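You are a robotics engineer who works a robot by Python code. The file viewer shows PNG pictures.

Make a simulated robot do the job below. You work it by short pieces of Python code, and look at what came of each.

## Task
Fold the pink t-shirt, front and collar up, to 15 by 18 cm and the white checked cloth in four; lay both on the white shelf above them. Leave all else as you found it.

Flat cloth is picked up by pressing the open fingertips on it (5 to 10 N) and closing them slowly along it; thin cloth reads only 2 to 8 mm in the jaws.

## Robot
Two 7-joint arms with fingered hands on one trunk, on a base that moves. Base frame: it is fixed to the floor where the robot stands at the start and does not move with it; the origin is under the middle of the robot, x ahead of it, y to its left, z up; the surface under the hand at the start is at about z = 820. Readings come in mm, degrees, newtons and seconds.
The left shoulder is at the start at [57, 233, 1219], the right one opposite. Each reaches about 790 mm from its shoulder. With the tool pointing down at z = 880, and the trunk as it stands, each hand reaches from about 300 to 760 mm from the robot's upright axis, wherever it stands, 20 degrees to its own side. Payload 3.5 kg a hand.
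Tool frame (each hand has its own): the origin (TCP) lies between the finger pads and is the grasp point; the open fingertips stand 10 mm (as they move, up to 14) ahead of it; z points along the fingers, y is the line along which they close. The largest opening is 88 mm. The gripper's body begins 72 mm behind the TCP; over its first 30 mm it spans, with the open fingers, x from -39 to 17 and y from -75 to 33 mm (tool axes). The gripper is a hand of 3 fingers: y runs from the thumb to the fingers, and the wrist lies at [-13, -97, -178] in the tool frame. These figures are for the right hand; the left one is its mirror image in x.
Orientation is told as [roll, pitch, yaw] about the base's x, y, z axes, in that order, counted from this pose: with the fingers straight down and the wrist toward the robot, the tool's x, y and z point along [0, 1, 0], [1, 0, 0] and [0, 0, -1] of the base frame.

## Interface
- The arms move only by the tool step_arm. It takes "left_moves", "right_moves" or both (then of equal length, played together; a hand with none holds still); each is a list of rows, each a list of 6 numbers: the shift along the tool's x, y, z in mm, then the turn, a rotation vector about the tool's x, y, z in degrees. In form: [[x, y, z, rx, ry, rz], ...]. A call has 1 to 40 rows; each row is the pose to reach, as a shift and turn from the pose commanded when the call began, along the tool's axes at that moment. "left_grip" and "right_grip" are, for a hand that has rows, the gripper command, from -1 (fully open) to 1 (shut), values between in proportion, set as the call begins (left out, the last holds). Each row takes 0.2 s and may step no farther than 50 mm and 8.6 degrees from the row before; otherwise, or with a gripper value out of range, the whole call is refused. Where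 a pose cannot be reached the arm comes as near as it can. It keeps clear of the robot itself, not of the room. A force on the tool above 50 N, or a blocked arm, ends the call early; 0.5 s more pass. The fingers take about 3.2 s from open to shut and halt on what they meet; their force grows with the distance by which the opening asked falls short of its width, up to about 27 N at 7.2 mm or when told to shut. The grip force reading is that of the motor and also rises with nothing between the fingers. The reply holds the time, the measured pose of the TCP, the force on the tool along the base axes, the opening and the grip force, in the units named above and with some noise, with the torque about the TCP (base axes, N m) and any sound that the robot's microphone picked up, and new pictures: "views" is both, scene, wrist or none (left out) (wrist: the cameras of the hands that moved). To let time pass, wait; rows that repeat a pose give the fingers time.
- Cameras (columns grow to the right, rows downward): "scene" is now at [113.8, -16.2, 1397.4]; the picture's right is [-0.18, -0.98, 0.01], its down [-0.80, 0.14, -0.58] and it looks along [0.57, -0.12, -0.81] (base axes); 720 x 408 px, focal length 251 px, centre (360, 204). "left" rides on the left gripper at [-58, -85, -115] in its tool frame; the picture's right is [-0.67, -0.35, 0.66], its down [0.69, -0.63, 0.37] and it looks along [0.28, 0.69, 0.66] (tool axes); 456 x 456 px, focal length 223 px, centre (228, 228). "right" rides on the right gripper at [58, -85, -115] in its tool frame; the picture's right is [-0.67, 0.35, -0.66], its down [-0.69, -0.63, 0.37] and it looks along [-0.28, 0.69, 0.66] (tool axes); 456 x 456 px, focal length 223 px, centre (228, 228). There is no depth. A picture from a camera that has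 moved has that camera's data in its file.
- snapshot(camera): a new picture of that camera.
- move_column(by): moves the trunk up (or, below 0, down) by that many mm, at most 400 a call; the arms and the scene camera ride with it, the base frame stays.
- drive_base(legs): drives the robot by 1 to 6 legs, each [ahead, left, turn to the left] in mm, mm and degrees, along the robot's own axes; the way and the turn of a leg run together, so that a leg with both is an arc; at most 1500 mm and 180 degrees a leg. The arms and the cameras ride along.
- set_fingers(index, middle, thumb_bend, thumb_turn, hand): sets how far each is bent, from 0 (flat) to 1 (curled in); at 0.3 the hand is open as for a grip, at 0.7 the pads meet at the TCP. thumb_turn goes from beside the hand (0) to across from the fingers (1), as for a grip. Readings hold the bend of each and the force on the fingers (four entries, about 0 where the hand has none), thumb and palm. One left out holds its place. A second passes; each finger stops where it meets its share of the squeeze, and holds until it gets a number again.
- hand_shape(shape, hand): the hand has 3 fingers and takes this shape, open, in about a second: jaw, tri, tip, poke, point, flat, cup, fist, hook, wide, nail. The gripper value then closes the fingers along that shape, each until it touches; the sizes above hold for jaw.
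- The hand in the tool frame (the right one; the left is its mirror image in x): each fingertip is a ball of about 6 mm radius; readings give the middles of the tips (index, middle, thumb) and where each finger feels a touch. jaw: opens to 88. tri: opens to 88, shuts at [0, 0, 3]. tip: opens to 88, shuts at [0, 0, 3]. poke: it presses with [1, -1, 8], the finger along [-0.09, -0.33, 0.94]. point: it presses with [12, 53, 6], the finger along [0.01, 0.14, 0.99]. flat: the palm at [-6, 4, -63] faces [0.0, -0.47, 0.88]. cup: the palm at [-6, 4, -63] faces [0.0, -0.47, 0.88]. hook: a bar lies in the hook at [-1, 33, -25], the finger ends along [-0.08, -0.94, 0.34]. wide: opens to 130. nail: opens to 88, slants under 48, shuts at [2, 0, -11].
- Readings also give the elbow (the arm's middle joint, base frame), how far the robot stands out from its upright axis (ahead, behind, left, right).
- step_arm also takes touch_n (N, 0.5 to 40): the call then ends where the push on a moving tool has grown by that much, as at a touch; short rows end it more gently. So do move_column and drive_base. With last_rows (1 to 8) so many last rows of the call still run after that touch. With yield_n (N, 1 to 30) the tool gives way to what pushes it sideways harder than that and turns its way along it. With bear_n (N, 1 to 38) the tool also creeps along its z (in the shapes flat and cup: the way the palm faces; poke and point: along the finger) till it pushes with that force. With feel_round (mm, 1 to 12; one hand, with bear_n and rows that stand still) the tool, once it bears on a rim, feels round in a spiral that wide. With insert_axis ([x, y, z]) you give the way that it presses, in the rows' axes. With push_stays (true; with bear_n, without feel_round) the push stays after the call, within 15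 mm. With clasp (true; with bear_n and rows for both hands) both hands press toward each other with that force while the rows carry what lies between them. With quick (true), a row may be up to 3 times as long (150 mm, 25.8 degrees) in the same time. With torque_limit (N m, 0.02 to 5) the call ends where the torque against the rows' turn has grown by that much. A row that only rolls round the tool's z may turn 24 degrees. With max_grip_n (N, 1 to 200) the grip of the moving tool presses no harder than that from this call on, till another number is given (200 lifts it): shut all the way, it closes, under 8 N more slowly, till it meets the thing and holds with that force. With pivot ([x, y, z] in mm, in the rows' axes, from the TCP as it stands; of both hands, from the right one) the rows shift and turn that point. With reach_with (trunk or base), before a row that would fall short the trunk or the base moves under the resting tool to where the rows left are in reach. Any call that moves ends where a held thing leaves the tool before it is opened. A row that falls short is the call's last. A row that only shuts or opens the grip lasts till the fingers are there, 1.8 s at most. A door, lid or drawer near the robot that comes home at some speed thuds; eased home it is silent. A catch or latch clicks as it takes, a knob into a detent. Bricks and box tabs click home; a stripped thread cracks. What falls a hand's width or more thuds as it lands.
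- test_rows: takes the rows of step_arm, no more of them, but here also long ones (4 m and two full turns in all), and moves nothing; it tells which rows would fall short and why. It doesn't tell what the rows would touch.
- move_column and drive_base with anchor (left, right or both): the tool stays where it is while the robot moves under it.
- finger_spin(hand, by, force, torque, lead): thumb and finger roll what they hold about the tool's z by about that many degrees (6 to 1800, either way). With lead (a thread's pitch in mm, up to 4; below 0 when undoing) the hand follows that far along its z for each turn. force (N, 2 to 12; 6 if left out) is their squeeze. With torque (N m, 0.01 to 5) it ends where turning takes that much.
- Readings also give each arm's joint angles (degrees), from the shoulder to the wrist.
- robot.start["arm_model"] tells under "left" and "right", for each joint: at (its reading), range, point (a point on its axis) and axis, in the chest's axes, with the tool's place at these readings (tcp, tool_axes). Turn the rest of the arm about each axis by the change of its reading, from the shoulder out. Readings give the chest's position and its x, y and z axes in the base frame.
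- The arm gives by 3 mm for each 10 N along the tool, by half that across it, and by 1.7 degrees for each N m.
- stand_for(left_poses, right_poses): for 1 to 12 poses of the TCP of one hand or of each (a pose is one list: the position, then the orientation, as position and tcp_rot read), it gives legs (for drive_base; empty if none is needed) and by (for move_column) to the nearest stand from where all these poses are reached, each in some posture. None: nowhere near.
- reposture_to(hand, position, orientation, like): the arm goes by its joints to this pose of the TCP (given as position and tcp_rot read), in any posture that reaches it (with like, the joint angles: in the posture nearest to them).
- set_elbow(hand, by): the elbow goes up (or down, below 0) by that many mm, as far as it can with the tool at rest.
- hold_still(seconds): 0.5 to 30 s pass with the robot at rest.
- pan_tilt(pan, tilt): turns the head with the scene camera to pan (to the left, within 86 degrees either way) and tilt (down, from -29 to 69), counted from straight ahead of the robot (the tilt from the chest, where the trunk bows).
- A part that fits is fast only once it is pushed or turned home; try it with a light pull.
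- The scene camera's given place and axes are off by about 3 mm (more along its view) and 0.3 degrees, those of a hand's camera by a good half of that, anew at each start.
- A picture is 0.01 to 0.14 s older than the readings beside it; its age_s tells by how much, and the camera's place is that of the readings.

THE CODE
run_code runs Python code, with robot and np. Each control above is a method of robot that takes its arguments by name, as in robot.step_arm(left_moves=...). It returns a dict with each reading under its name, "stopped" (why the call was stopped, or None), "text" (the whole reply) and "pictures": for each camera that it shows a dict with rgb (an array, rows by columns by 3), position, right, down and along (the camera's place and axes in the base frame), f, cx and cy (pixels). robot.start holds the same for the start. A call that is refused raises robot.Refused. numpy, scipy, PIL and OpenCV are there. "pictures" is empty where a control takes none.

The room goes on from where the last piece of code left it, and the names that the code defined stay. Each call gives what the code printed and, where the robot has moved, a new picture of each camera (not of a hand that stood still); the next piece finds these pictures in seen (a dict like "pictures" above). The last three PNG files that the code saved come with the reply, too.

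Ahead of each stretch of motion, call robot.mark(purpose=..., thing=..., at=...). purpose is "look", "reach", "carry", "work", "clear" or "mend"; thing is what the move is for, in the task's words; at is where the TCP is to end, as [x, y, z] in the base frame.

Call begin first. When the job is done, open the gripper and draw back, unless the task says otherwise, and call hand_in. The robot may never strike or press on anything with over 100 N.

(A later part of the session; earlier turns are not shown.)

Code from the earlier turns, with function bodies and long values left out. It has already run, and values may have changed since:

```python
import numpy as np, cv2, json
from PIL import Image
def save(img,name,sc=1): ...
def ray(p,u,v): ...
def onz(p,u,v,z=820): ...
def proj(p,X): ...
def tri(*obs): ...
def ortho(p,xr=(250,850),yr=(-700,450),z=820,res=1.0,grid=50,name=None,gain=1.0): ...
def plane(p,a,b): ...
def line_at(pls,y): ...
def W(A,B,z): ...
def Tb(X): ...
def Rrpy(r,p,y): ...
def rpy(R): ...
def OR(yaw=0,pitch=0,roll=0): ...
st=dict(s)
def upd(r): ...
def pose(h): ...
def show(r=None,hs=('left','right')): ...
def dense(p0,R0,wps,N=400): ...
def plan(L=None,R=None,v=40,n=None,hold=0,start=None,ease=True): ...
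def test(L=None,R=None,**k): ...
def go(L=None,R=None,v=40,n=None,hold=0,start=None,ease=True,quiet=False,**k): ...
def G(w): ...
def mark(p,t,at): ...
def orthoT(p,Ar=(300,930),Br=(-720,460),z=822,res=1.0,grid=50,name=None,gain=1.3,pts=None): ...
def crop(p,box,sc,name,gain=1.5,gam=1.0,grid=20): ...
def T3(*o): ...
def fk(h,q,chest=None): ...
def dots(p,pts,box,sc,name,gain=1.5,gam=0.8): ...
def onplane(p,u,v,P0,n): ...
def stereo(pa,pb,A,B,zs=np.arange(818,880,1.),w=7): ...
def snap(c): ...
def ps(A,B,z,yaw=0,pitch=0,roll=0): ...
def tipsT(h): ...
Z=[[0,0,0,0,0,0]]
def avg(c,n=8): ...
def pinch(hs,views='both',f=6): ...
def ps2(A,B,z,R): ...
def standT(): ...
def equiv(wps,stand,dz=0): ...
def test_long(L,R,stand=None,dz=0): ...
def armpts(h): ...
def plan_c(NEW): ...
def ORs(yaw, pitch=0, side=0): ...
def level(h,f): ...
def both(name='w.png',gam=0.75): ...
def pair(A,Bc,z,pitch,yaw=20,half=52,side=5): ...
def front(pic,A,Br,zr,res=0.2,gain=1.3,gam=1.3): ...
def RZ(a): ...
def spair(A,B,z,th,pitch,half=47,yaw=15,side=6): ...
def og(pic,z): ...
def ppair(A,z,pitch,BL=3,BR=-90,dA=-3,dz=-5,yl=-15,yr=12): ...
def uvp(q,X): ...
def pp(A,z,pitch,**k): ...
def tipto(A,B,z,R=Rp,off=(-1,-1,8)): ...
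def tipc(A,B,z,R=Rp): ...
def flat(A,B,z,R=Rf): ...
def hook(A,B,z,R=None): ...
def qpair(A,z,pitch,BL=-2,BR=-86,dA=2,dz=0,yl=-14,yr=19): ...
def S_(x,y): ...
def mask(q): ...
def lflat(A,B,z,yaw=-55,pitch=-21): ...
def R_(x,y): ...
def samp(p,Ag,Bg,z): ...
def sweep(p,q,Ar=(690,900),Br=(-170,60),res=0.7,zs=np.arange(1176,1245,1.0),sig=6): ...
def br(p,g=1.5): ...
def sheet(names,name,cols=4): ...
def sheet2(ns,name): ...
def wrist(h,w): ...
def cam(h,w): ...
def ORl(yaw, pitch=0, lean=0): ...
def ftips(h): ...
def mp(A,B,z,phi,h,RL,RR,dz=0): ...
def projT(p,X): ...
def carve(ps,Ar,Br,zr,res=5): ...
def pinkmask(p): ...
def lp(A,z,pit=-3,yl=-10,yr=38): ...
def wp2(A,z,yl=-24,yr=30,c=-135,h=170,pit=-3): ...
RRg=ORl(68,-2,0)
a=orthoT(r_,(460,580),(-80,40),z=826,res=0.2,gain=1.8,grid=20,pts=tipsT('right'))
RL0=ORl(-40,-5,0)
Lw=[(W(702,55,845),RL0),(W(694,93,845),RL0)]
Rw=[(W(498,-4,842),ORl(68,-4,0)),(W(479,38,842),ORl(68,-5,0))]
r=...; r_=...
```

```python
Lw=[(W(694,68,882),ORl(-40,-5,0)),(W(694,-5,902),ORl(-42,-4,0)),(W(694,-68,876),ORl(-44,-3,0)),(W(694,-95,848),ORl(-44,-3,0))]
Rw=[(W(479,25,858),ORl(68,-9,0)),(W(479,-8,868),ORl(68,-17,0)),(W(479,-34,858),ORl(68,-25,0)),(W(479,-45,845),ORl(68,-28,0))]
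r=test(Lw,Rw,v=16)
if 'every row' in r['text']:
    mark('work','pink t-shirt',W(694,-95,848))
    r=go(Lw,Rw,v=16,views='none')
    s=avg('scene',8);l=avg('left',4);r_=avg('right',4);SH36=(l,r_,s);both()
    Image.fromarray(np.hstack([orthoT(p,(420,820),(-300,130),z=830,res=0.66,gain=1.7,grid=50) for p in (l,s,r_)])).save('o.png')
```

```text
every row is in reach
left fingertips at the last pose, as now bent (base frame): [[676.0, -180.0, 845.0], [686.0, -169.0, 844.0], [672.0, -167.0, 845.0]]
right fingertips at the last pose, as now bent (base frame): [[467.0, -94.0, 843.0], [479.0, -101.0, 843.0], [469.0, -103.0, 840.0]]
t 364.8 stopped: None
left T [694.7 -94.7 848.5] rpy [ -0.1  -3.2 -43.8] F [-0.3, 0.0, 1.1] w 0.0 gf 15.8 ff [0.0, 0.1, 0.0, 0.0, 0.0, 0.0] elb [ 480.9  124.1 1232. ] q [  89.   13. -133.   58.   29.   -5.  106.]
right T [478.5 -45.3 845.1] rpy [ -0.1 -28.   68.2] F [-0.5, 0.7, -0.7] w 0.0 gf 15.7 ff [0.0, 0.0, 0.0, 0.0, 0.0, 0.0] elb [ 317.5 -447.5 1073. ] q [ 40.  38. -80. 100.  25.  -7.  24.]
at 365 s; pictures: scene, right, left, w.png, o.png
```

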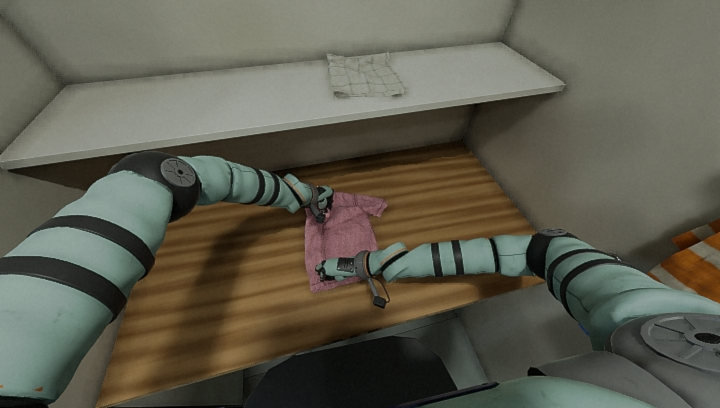

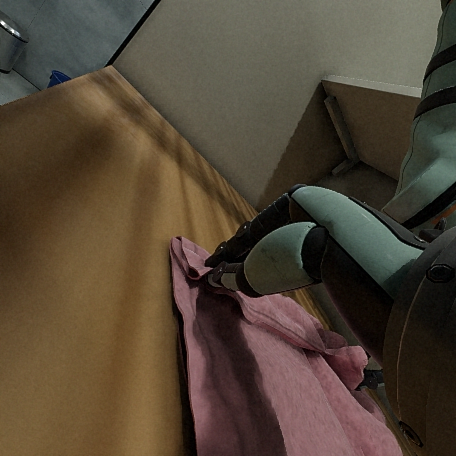

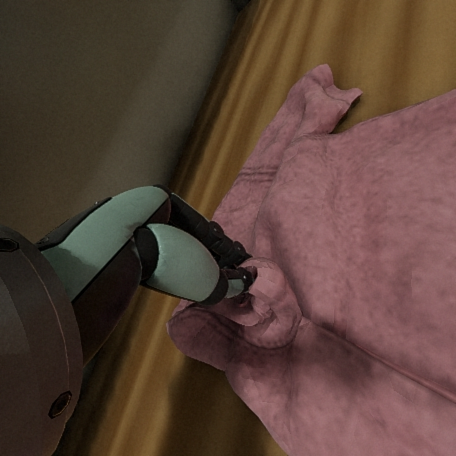

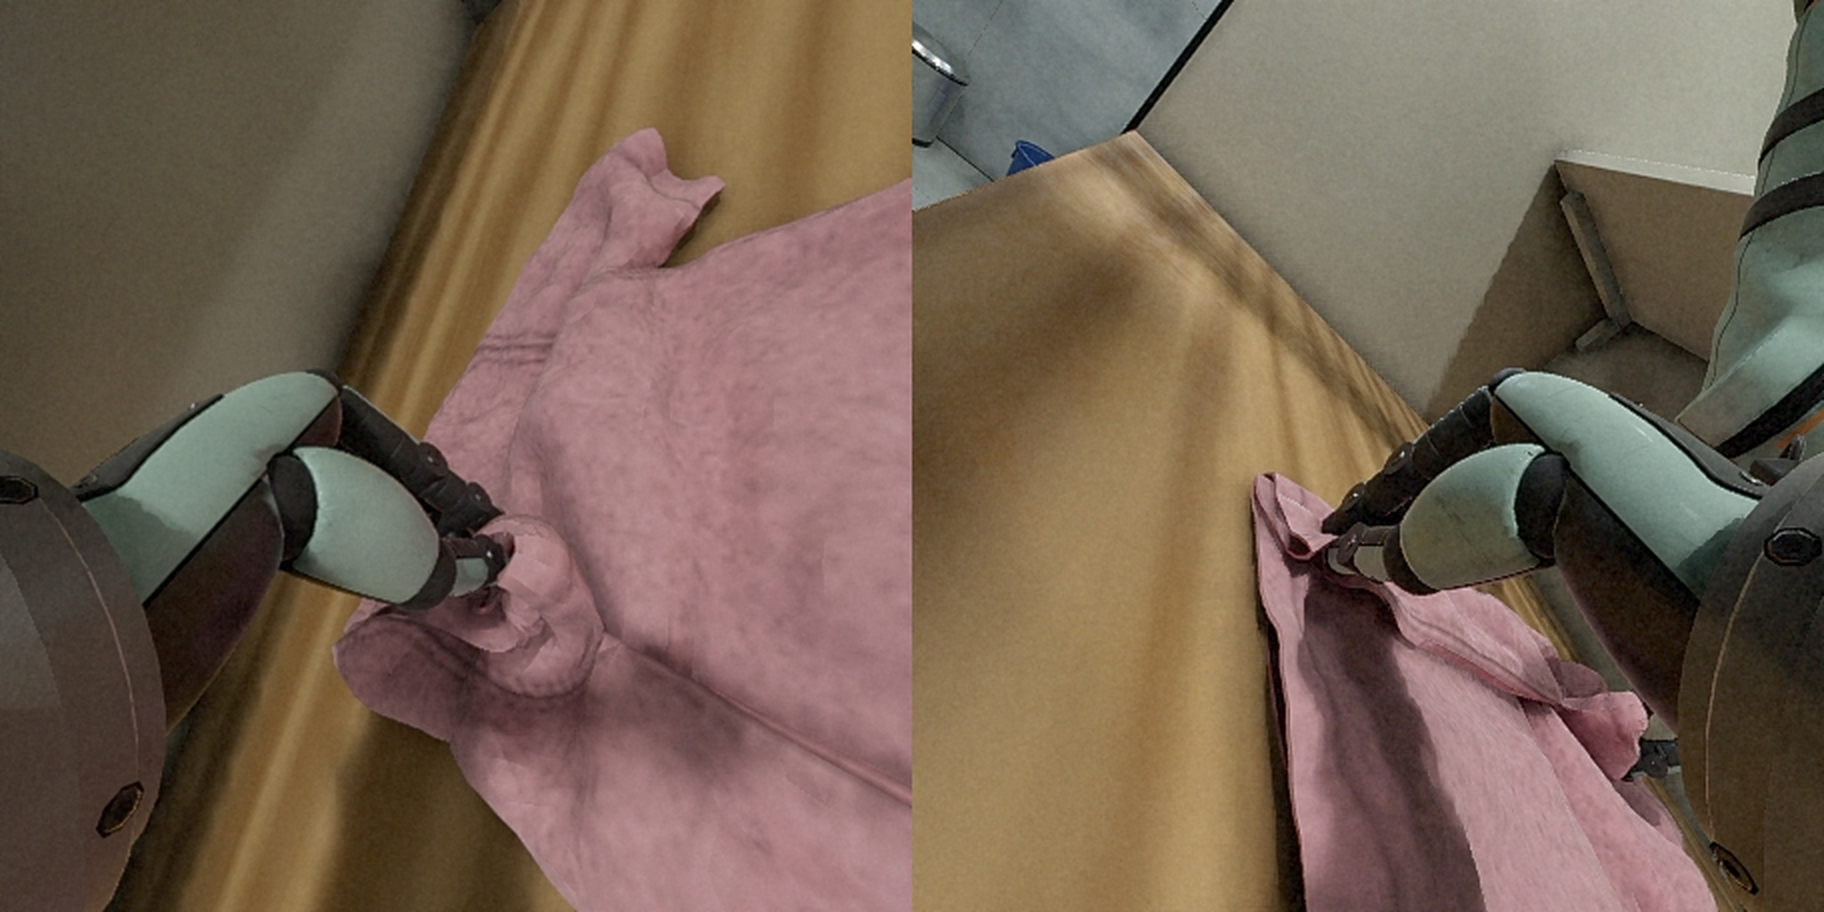

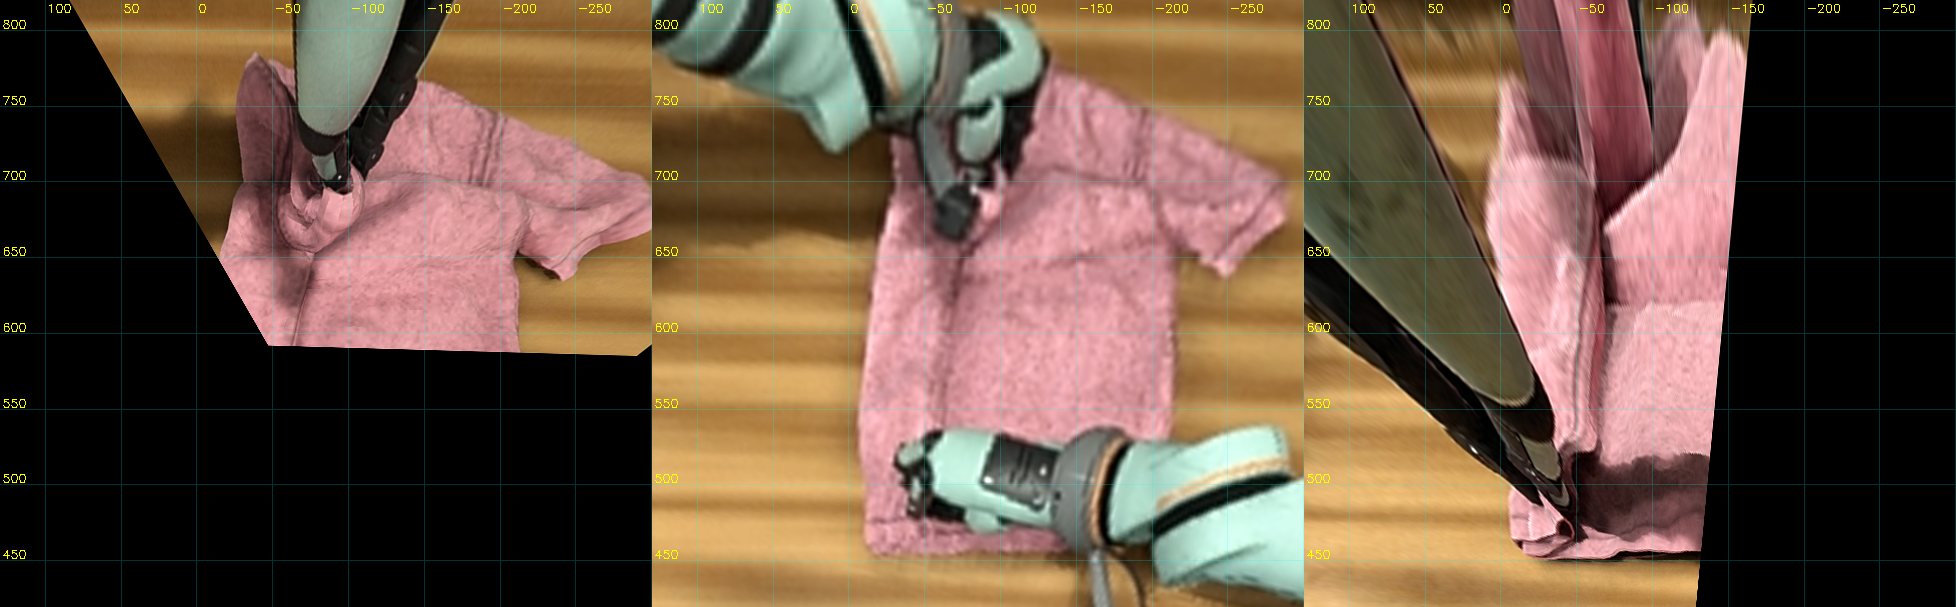

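```python
RL1=ORl(-44,-3,0);RR1=ORl(68,-28,0)
r=go([(W(696,-85,843),RL1)],[(W(479,-47,841),RR1)],n=3,views='none')
mark('clear','pink t-shirt',W(690,-100,900))
r=go([(W(701,-91,843),RL1),(W(704,-95,845),RL1)],[(W(477,-53,840),RR1),(W(475,-58,841),RR1)],n=4,hold=1,left_grip=G(22),right_grip=G(22),views='none')
r=go([(W(706,-98,868),RL1),(W(690,-95,905),ORl(-46,-3,0))],[(W(474,-68,862),ORl(68,-24,0)),(W(485,-110,905),ORl(64,-14,0))],v=16,views='none')
s=avg('scene',8);l=avg('left',4);r_=avg('right',4);SH37=(l,r_,s);both()
Image.fromarray(np.hstack([orthoT(p,(420,820),(-300,130),z=830,res=0.66,gain=1.7,grid=50) for p in (l,s,r_)])).save('o.png')
```

```text
t 366.3 stopped: None
left T [696.5 -85.  842.8] rpy [  0.4  -2.9 -43.9] F [0.1, -0.1, 3.7] w 0.0 gf 16.1 ff [0.0, 0.0, 0.0, 0.0, 0.0, 0.0] elb [ 481.3  129.2 1228. ] q [  88.   14. -133.   58.   29.   -4.  106.]
right T [478.6 -46.6 840.5] rpy [  0.  -28.   67.7] F [0.4, 0.5, -0.9] w 0.0 gf 15.9 ff [0.0, 0.1, 0.0, 0.1, 0.0, 0.0] elb [ 314.3 -445.8 1069. ] q [ 40.  38. -80.  99.  25.  -7.  24.]
t 367.6 stopped: None
left T [704.1 -95.1 844.6] rpy [ -0.1  -3.1 -44.4] F [1.4, 0.3, 2.1] w 23.5 gf 0.0 ff [0.0, 0.0, 0.0, 0.0, 0.1, 0.1] elb [ 477.   114.6 1225. ] q [  89.   10. -136.   53.   30.    0.  106.]
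right T [475.7 -57.9 840.9] rpy [  0.1 -28.   68.1] F [0.6, 0.1, -1.9] w 22.8 gf 0.0 ff [0.0, 0.0, 0.1, 0.0, 0.0, 0.0] elb [ 313.4 -455.  1076. ] q [ 40.  40. -81. 100.  25.  -5.  24.]
t 369.5 stopped: None
left T [689.7 -95.2 905.7] rpy [  0.1  -3.  -45.8] F [-0.5, -0.7, -0.6] w 23.2 gf 0.0 ff [0.0, 0.0, 0.0, 0.0, 0.0, 0.1] elb [ 485.1  131.6 1291. ] q [  99.   18. -134.   70.   31.   -5.  107.]
right T [ 484.5 -110.5  905.5] rpy [ -0.1 -14.1  64. ] F [0.4, 0.6, -2.0] w 22.8 gf 0.1 ff [0.0, 0.1, 0.1, 0.1, 0.0, 0.0] elb [ 341.9 -492.  1156. ] q [ 54.  52. -83. 116.  42. -28.  36.]
at 369 s; pictures: scene, right, left, w.png, o.png
```

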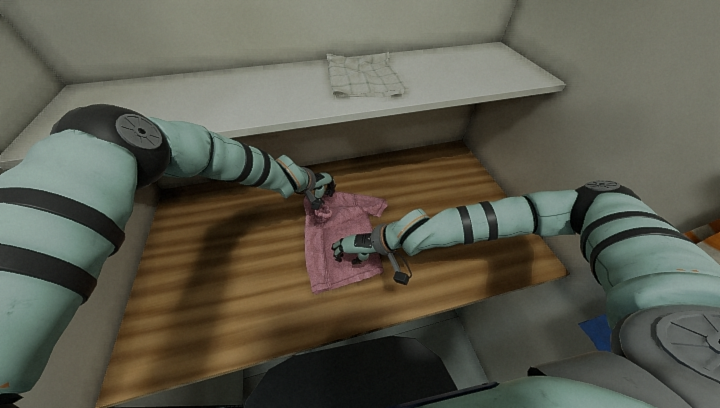

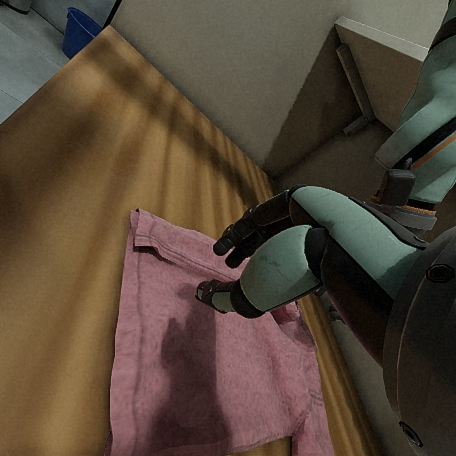

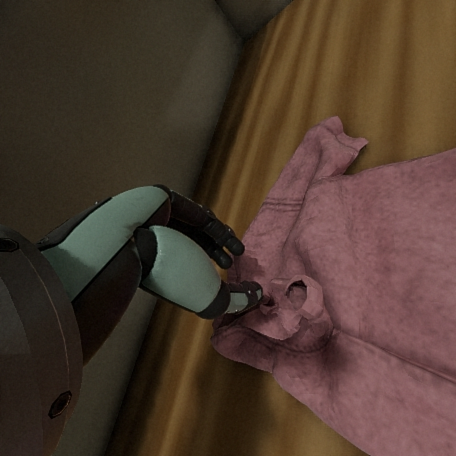

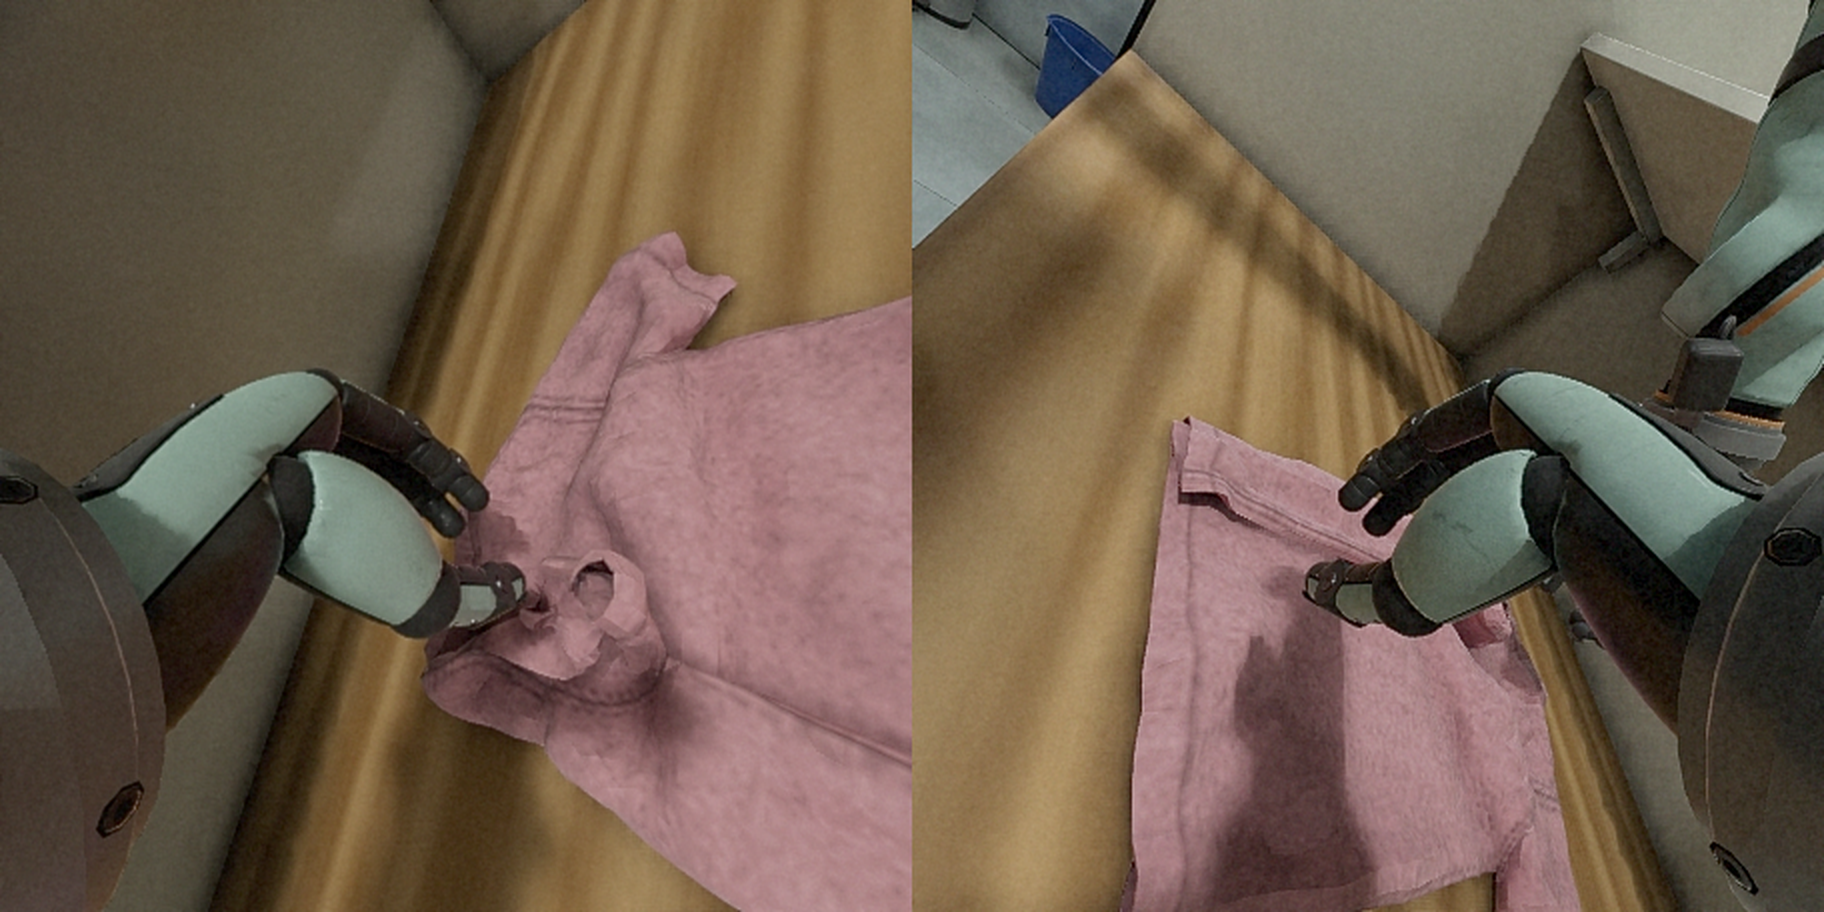

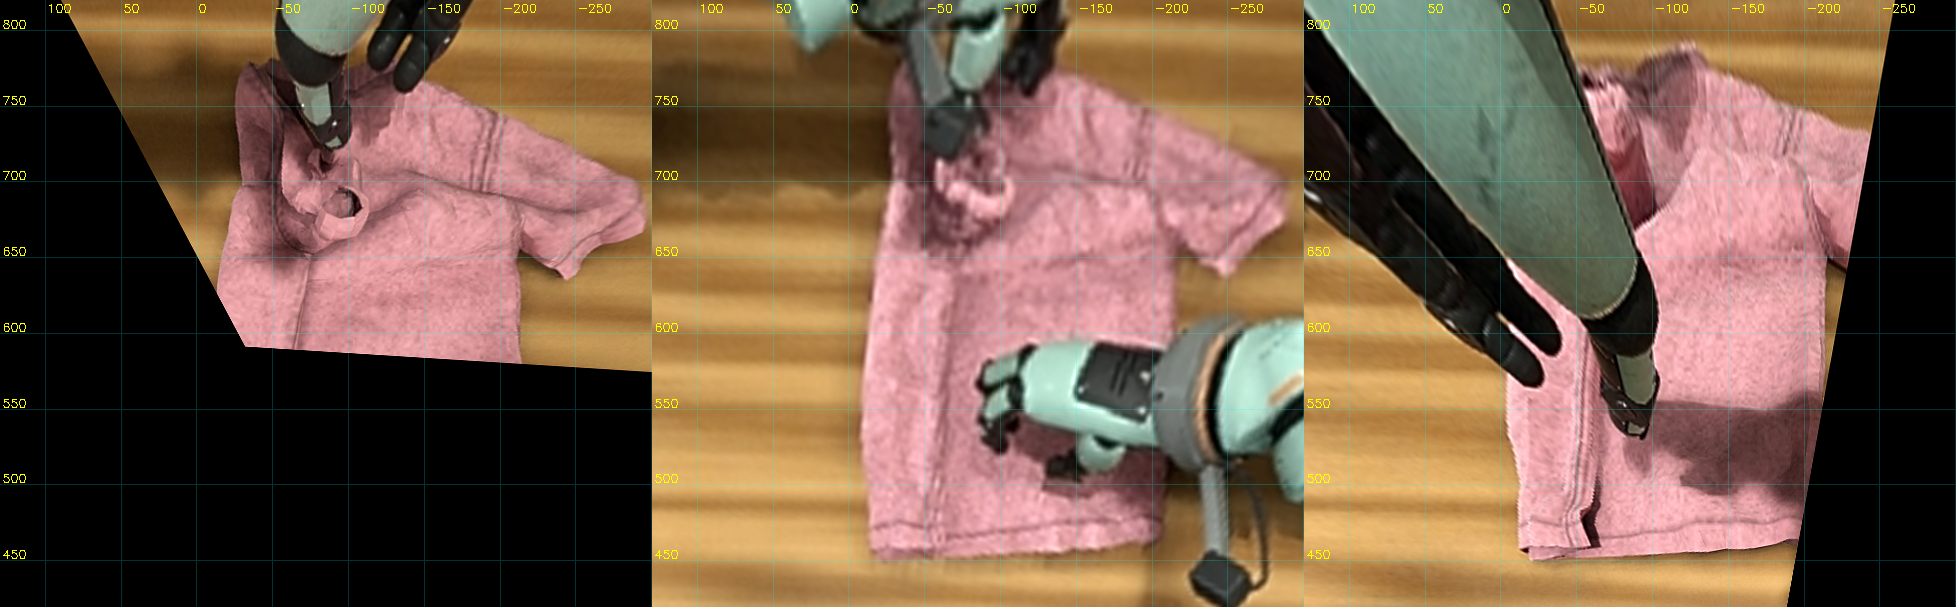

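```python
RRg=ORl(54,-2,0)
Lw=[(W(698,-58,885),ORl(-46,-3,0)),(W(698,-54,856),ORl(-46,-3,0)),(W(696,-80,848),ORl(-46,-3,0)),(W(692,-124,846),ORl(-46,-3,0))]
Rw=[(W(545,-205,915),ORl(60,-8,0)),(W(615,-255,912),ORl(56,-4,0)),(W(660,-270,890),RRg),(W(671,-269,862),RRg)]
r=test(Lw,Rw,v=24)
if 'every row' in r['text']:
    mark('work','pink t-shirt',W(692,-124,846))
    r=go(Lw,Rw,v=24,left_grip=G(16),right_grip=G(24),views='none')
    RLg=ORl(-68,-2,0)
    Lw=[(W(675,-138,880),ORl(-48,-3,0)),(W(580,-170,900),ORl(-58,-3,0)),(W(500,-200,885),ORl(-66,-2,0)),(W(484,-207,858),RLg)]
    r=test(Lw,None,v=28)
    if 'every row' in r['text']:
        mark('reach','pink t-shirt',W(484,-207,832))
        r=go(Lw,None,v=28,left_grip=G(24),views='none')
    print(ftips('left'),ftips('right'))
    s=avg('scene',6);l=avg('left',4);r_=avg('right',4);both()
    a=orthoT(l,(430,550),(-260,-140),z=826,res=0.2,gain=2,grid=20,pts=tipsT('left'))
    b=orthoT(r_,(610,730),(-320,-200),z=828,res=0.2,gain=1.8,grid=20,pts=tipsT('right'))
    Image.fromarray(np.hstack([a,b])).save('o.png')
```

```text
every row is in reach
left fingertips at the last pose, as now bent (base frame): [[679.0, -219.0, 844.0], [690.0, -211.0, 844.0], [662.0, -189.0, 843.0]]
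right fingertips at the last pose, as now bent (base frame): [[643.0, -328.0, 859.0], [654.0, -337.0, 859.0], [623.0, -357.0, 859.0]]
t 372.8 stopped: None
left T [ 691.8 -124.5  845.8] rpy [ -0.3  -3.1 -45.9] F [-0.4, 2.1, 1.0] w 14.5 gf 0.0 ff [0.0, 0.1, 0.0, 0.1, 0.0, 0.0] elb [ 472.2   94.9 1225. ] q [  90.    6. -138.   52.   32.   -0.  106.]
right T [ 670.9 -269.1  861.2] rpy [-0.2 -2.2 54.1] F [-0.3, -0.5, -1.6] w 24.2 gf 0.0 ff [0.0, 0.0, 0.1, 0.1, 0.0, 0.0] elb [ 435.7 -389.5 1259. ] q [  88.   35. -139.   64.   34.   27.   58.]
every row is in reach
left fingertips at the last pose, as now bent (base frame): [[456.0, -275.0, 854.0], [469.0, -272.0, 855.0], [453.0, -246.0, 854.0]]
t 375.4 stopped: None
left T [ 483.2 -206.5  857.6] rpy [  0.2  -1.7 -68.1] F [1.1, 0.0, 2.1] w 21.4 gf 0.1 ff [0.0, 0.1, 0.0, 0.1, 0.0, 0.0] elb [ 470.3   76.6 1256. ] q [  96.    6. -123.   88.   24.  -27.  110.]
[[485.7, -224.9, 854.2], [498.1, -219.7, 855.6], [476.6, -188.8, 854.0]] [[677.3, -252.2, 859.1], [689.0, -260.1, 859.2], [660.4, -285.1, 858.1]]
at 375 s; pictures: scene, right, left, w.png, o.png
```

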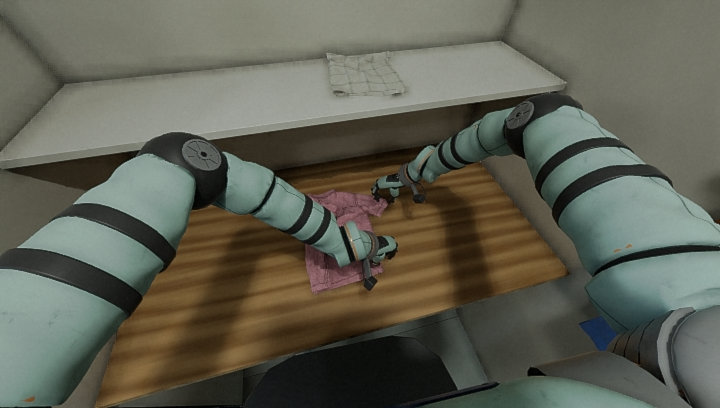

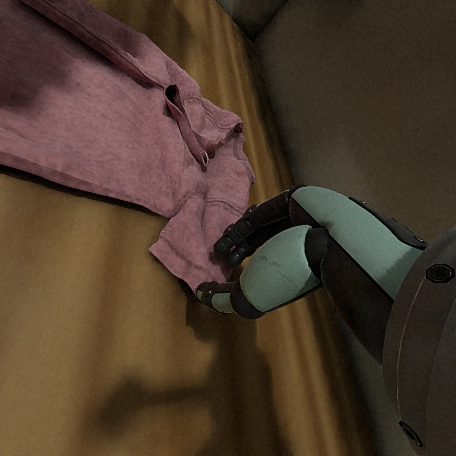

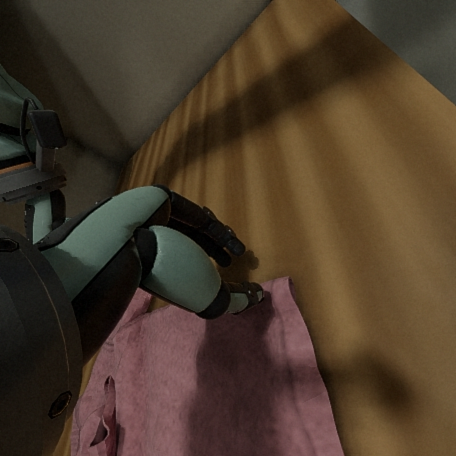

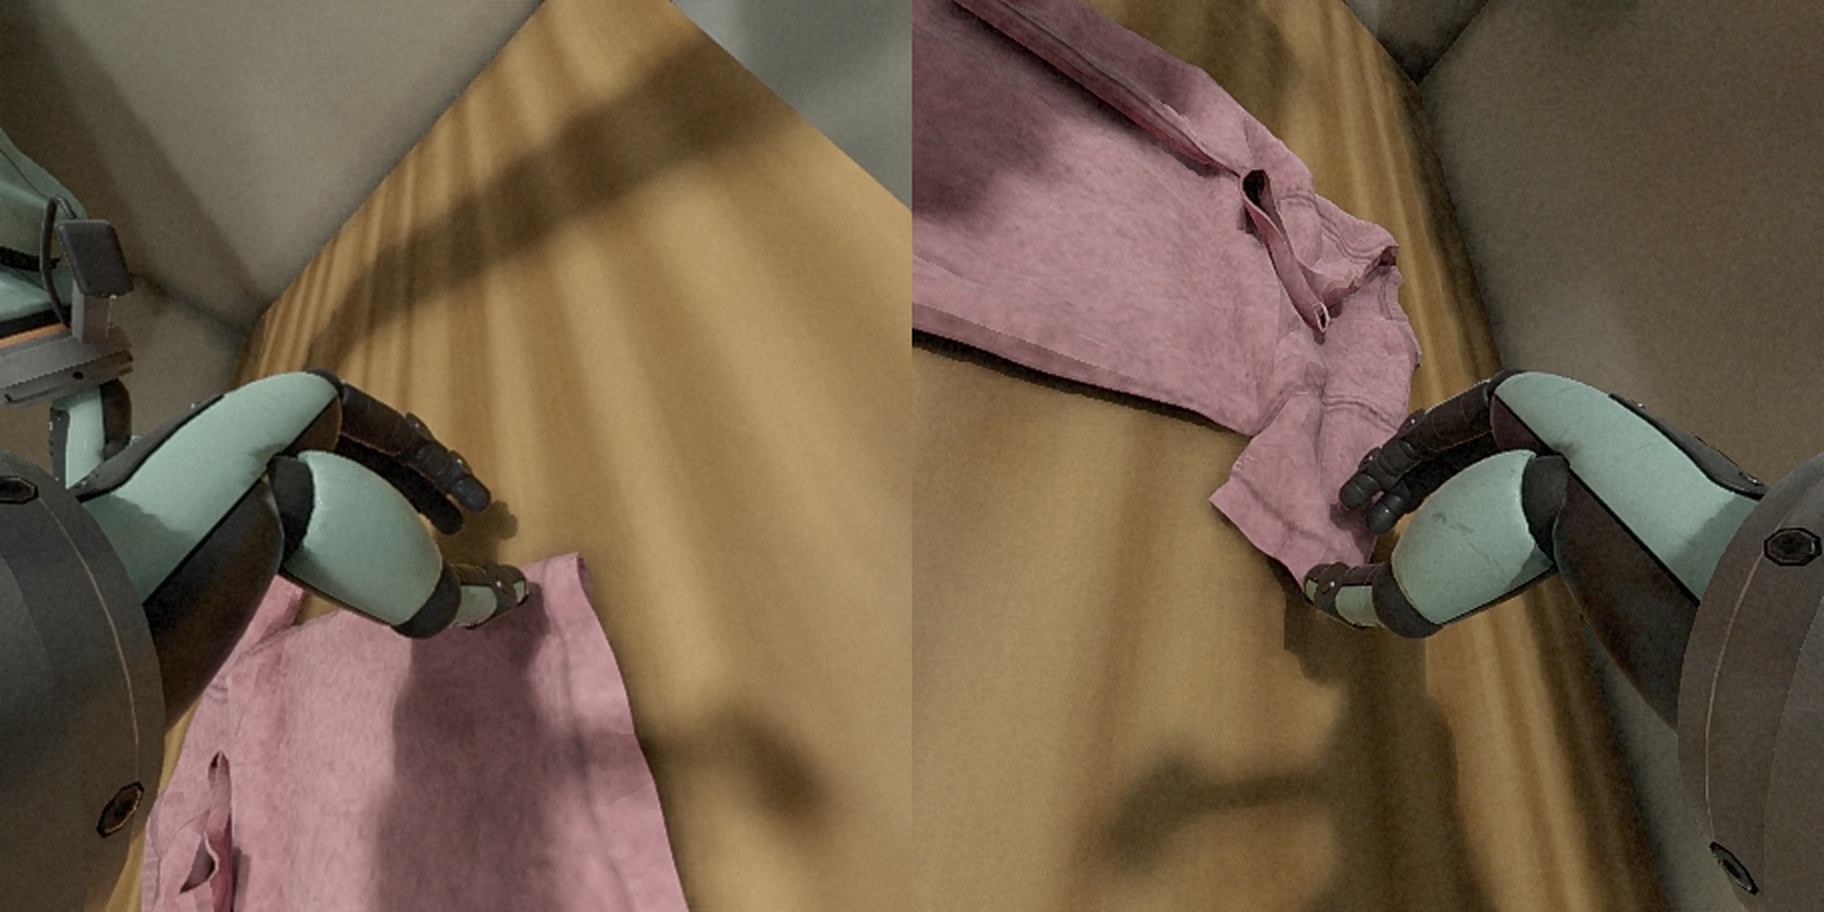

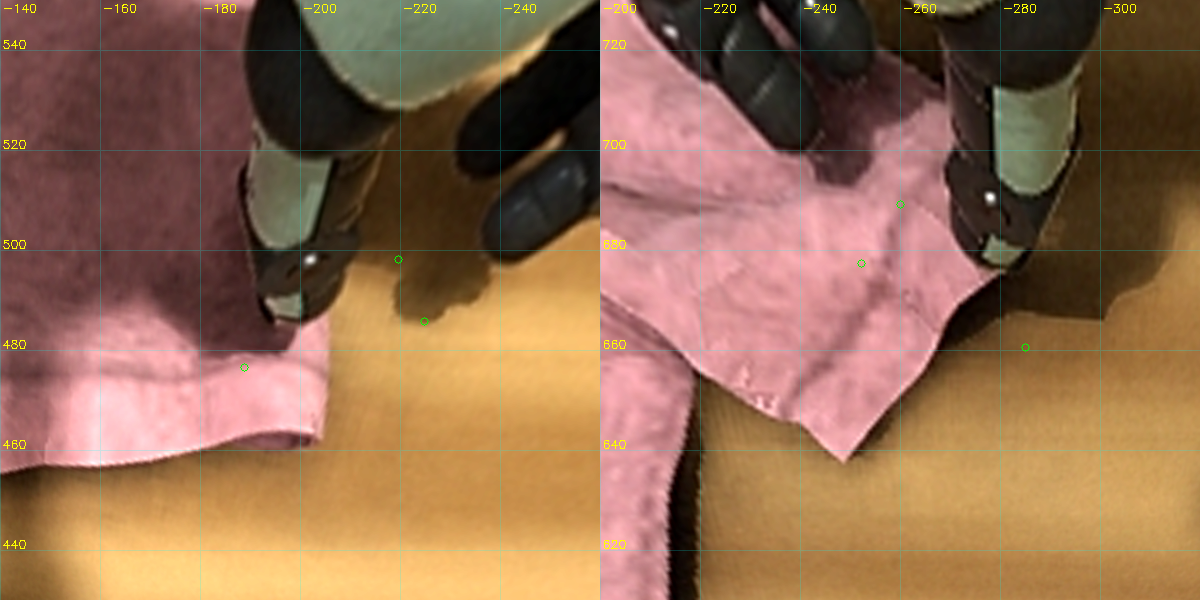

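```python
r=go([(W(482,-205,844),RLg),(W(481,-204,832),RLg)],[(W(672,-266,846),RRg),(W(672,-265,832),RRg)],v=13,views='none')
mark('work','pink t-shirt',W(672,-265,831))
r=upd(robot.step_arm(left_moves=Z*2,right_moves=Z*2,bear_n=6,views='none'));show(r)
r=upd(robot.step_arm(left_moves=Z*2,right_moves=Z*2,bear_n=6,left_grip=1,right_grip=1,views='none'));show(r)
for h in('left','right'): print(h,st[h+'_fingertips'],ftips(h))
l,r_=both()
```

```text
t 376.6 stopped: None
left T [ 481.3 -203.7  832.2] rpy [ -0.1  -2.  -68.1] F [-1.2, 0.1, 3.9] w 21.6 gf 0.1 ff [0.0, 0.0, 0.0, 0.1, 0.1, 0.1] elb [ 467.8   81.3 1229. ] q [  90.    5. -124.   84.   20.  -26.  109.]
right T [ 671.6 -264.2  832.3] rpy [ 0.4 -2.1 54.1] F [-0.3, 0.1, -2.2] w 24.4 gf 0.0 ff [0.1, 0.0, 0.0, 0.0, 0.0, 0.1] elb [ 432.3 -386.9 1225. ] q [  82.   33. -134.   57.   25.   27.   64.]
t 377.5 stopped: None
left T [ 480.9 -203.1  831.9] rpy [ -0.1  -2.  -68.1] F [-1.5, -0.9, 3.3] w 23.0 gf 0.0 ff [0.0, 0.0, 0.0, 0.0, 0.0, 0.1] elb [ 467.8   81.3 1228. ] q [  90.    5. -124.   84.   20.  -26.  109.]
right T [ 672.1 -264.2  830.7] rpy [ 0.2 -2.2 54.1] F [-1.1, 0.7, 5.5] w 24.8 gf 0.0 ff [0.1, 0.0, 0.0, 0.1, 2.7, 0.0] elb [ 432.2 -385.9 1221. ] q [  81.   33. -134.   56.   25.   28.   64.]
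t 379.6 stopped: None
left T [ 480.4 -202.8  832. ] rpy [ -0.1  -2.  -68.1] F [-0.5, 0.7, 5.2] w 0.0 gf 15.5 ff [0.1, 0.0, 0.1, 0.0, 0.0, 0.0] elb [ 467.8   81.3 1228. ] q [  90.    5. -124.   84.   21.  -26.  109.]
right T [ 672.3 -262.8  832.1] rpy [ 0.2 -2.2 54.1] F [-0.7, 1.9, 6.4] w 0.0 gf 15.9 ff [0.0, 0.1, 0.0, 0.0, 0.0, 0.0] elb [ 432.1 -384.9 1222. ] q [  81.   33. -134.   56.   25.   28.   64.]
left [[-5.3, 2.5, 2.8], [8.7, -1.1, 3.5], [1.4, -8.4, 1.9]] [[476.4, -207.2, 829.3], [488.1, -198.7, 828.4], [478.6, -194.6, 829.8]]
right [[4.9, 0.7, 2.7], [-10.8, 2.1, 4.5], [-1.9, -5.4, 3.9]] [[668.8, -259.2, 829.4], [682.3, -267.3, 827.6], [670.7, -268.1, 828.0]]
at 380 s; pictures: scene, right, left, w.png
```

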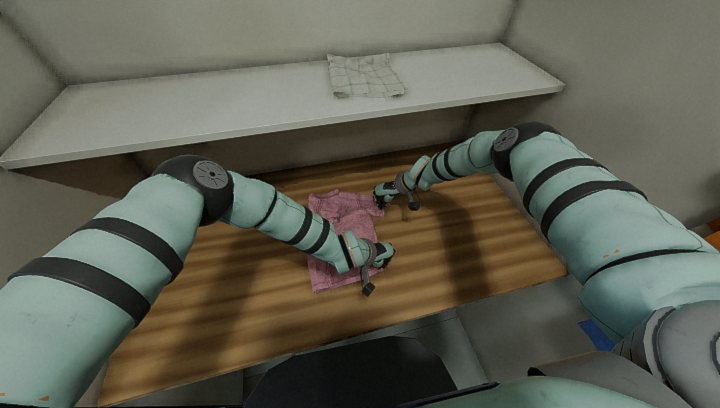

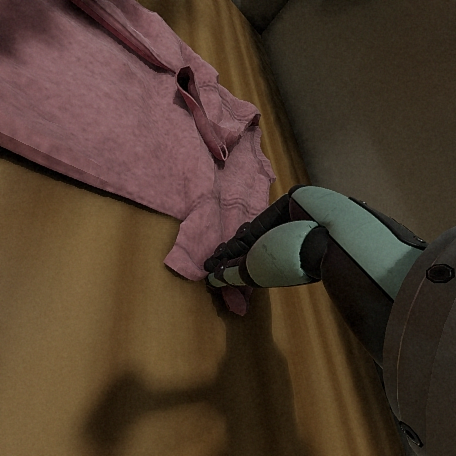

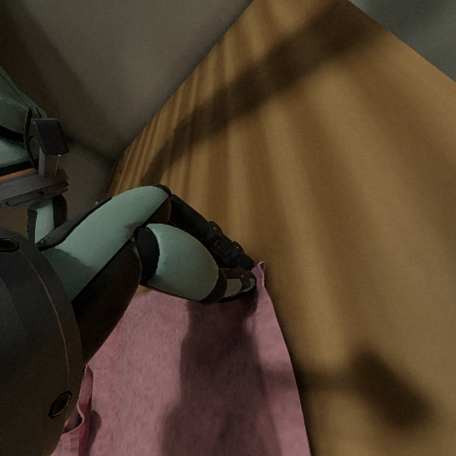

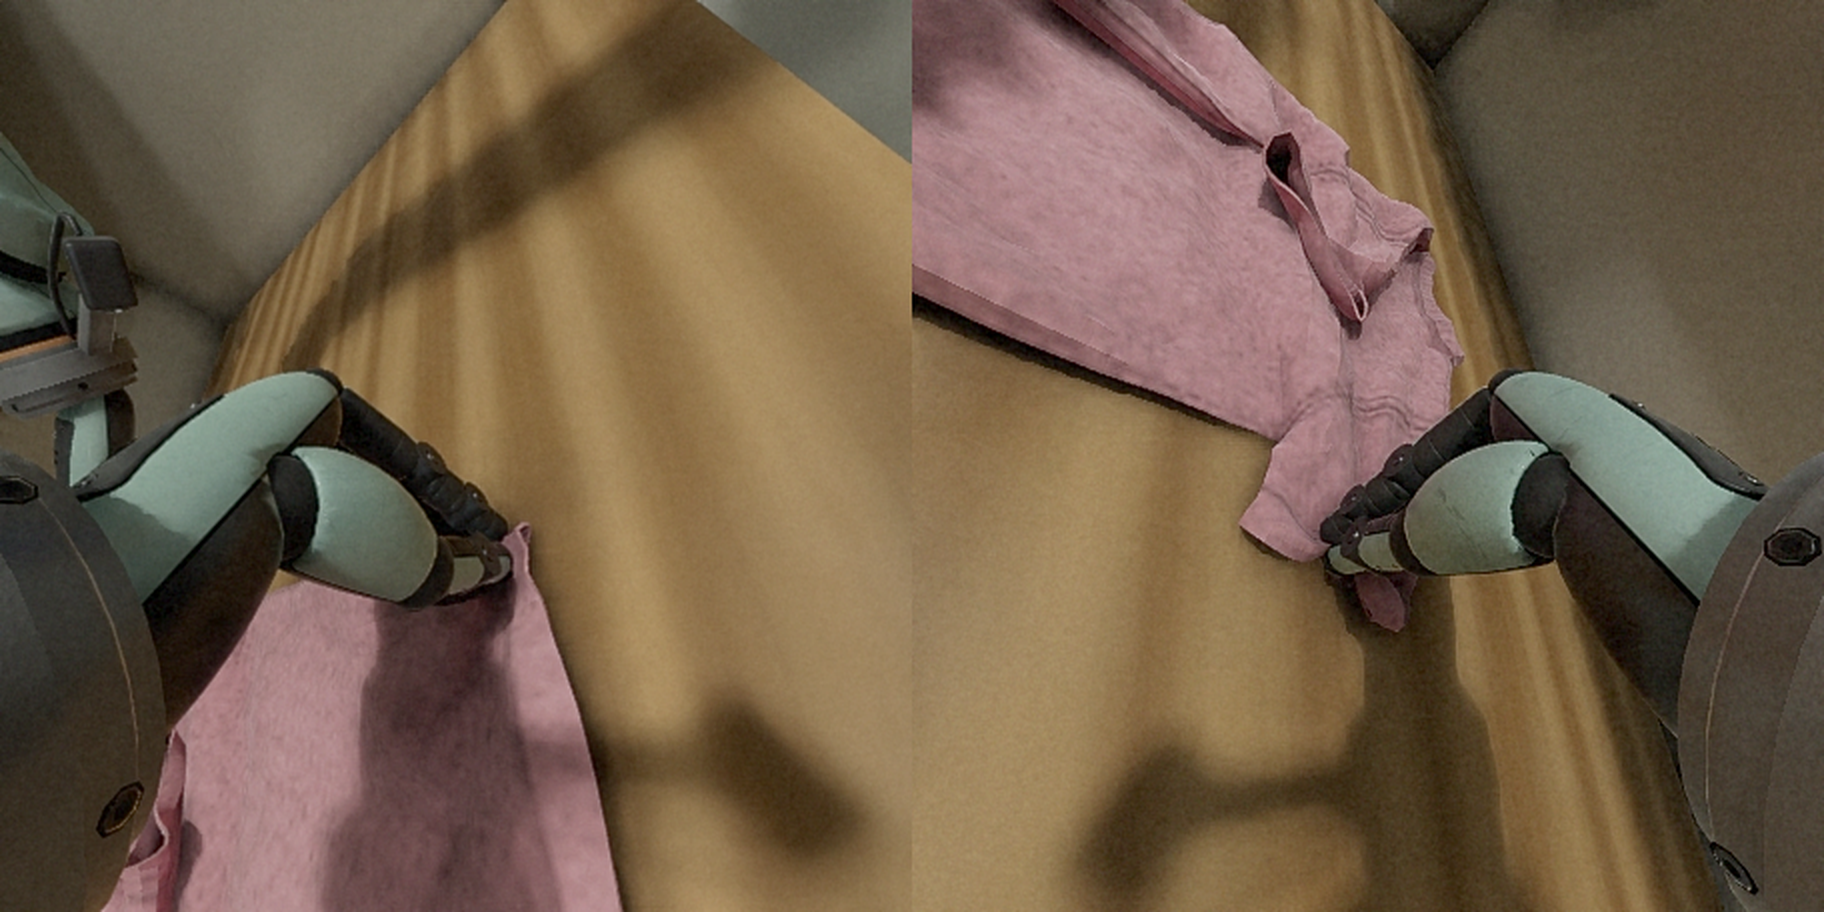

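```python
Lw=[(W(479,-193,854),ORl(-68,-7,0)),(W(477,-166,863),ORl(-68,-16,0)),(W(476,-142,855),ORl(-68,-25,0)),(W(476,-131,843),ORl(-68,-28,0))]
Rw=[(W(678,-243,878),ORl(52,-3,0)),(W(687,-180,898),ORl(50,-3,0)),(W(692,-122,878),ORl(48,-2,0)),(W(693,-97,854),ORl(46,-2,0))]
r=test(Lw,Rw,v=16)
if 'every row' in r['text']:
    mark('work','pink t-shirt',W(693,-97,854))
    r=go(Lw,Rw,v=16,views='none')
    s=avg('scene',8);l=avg('left',4);r_=avg('right',4);SH38=(l,r_,s);both()
    Image.fromarray(np.hstack([orthoT(p,(420,820),(-260,80),z=830,res=0.55,gain=1.7,grid=50) for p in (l,s,r_)])).save('o.png')
```

```text
every row is in reach
left fingertips at the last pose, as now bent (base frame): [[455.0, -190.0, 838.0], [467.0, -184.0, 837.0], [458.0, -179.0, 833.0]]
right fingertips at the last pose, as now bent (base frame): [[674.0, -174.0, 846.0], [686.0, -185.0, 846.0], [675.0, -182.0, 845.0]]
t 383.8 stopped: None
left T [ 477.  -131.9  839.5] rpy [  0.1 -28.2 -68.1] F [-1.8, 2.3, 3.8] w 0.0 gf 16.2 ff [0.0, 0.0, 0.0, 0.0, 0.0, 0.1] elb [ 430.   268.2 1113. ] q [  57.   33. -102.   99.  -37.  -31.  116.]
right T [692.7 -98.1 849.9] rpy [-0.1 -1.8 45.8] F [-0.5, -0.1, -1.1] w 0.0 gf 15.9 ff [0.0, 0.0, 0.1, 0.0, 0.0, 0.0] elb [ 450.6 -275.  1233. ] q [  90.   13. -137.   55.   34.    8.   89.]
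at 384 s; pictures: scene, right, left, w.png, o.png
```

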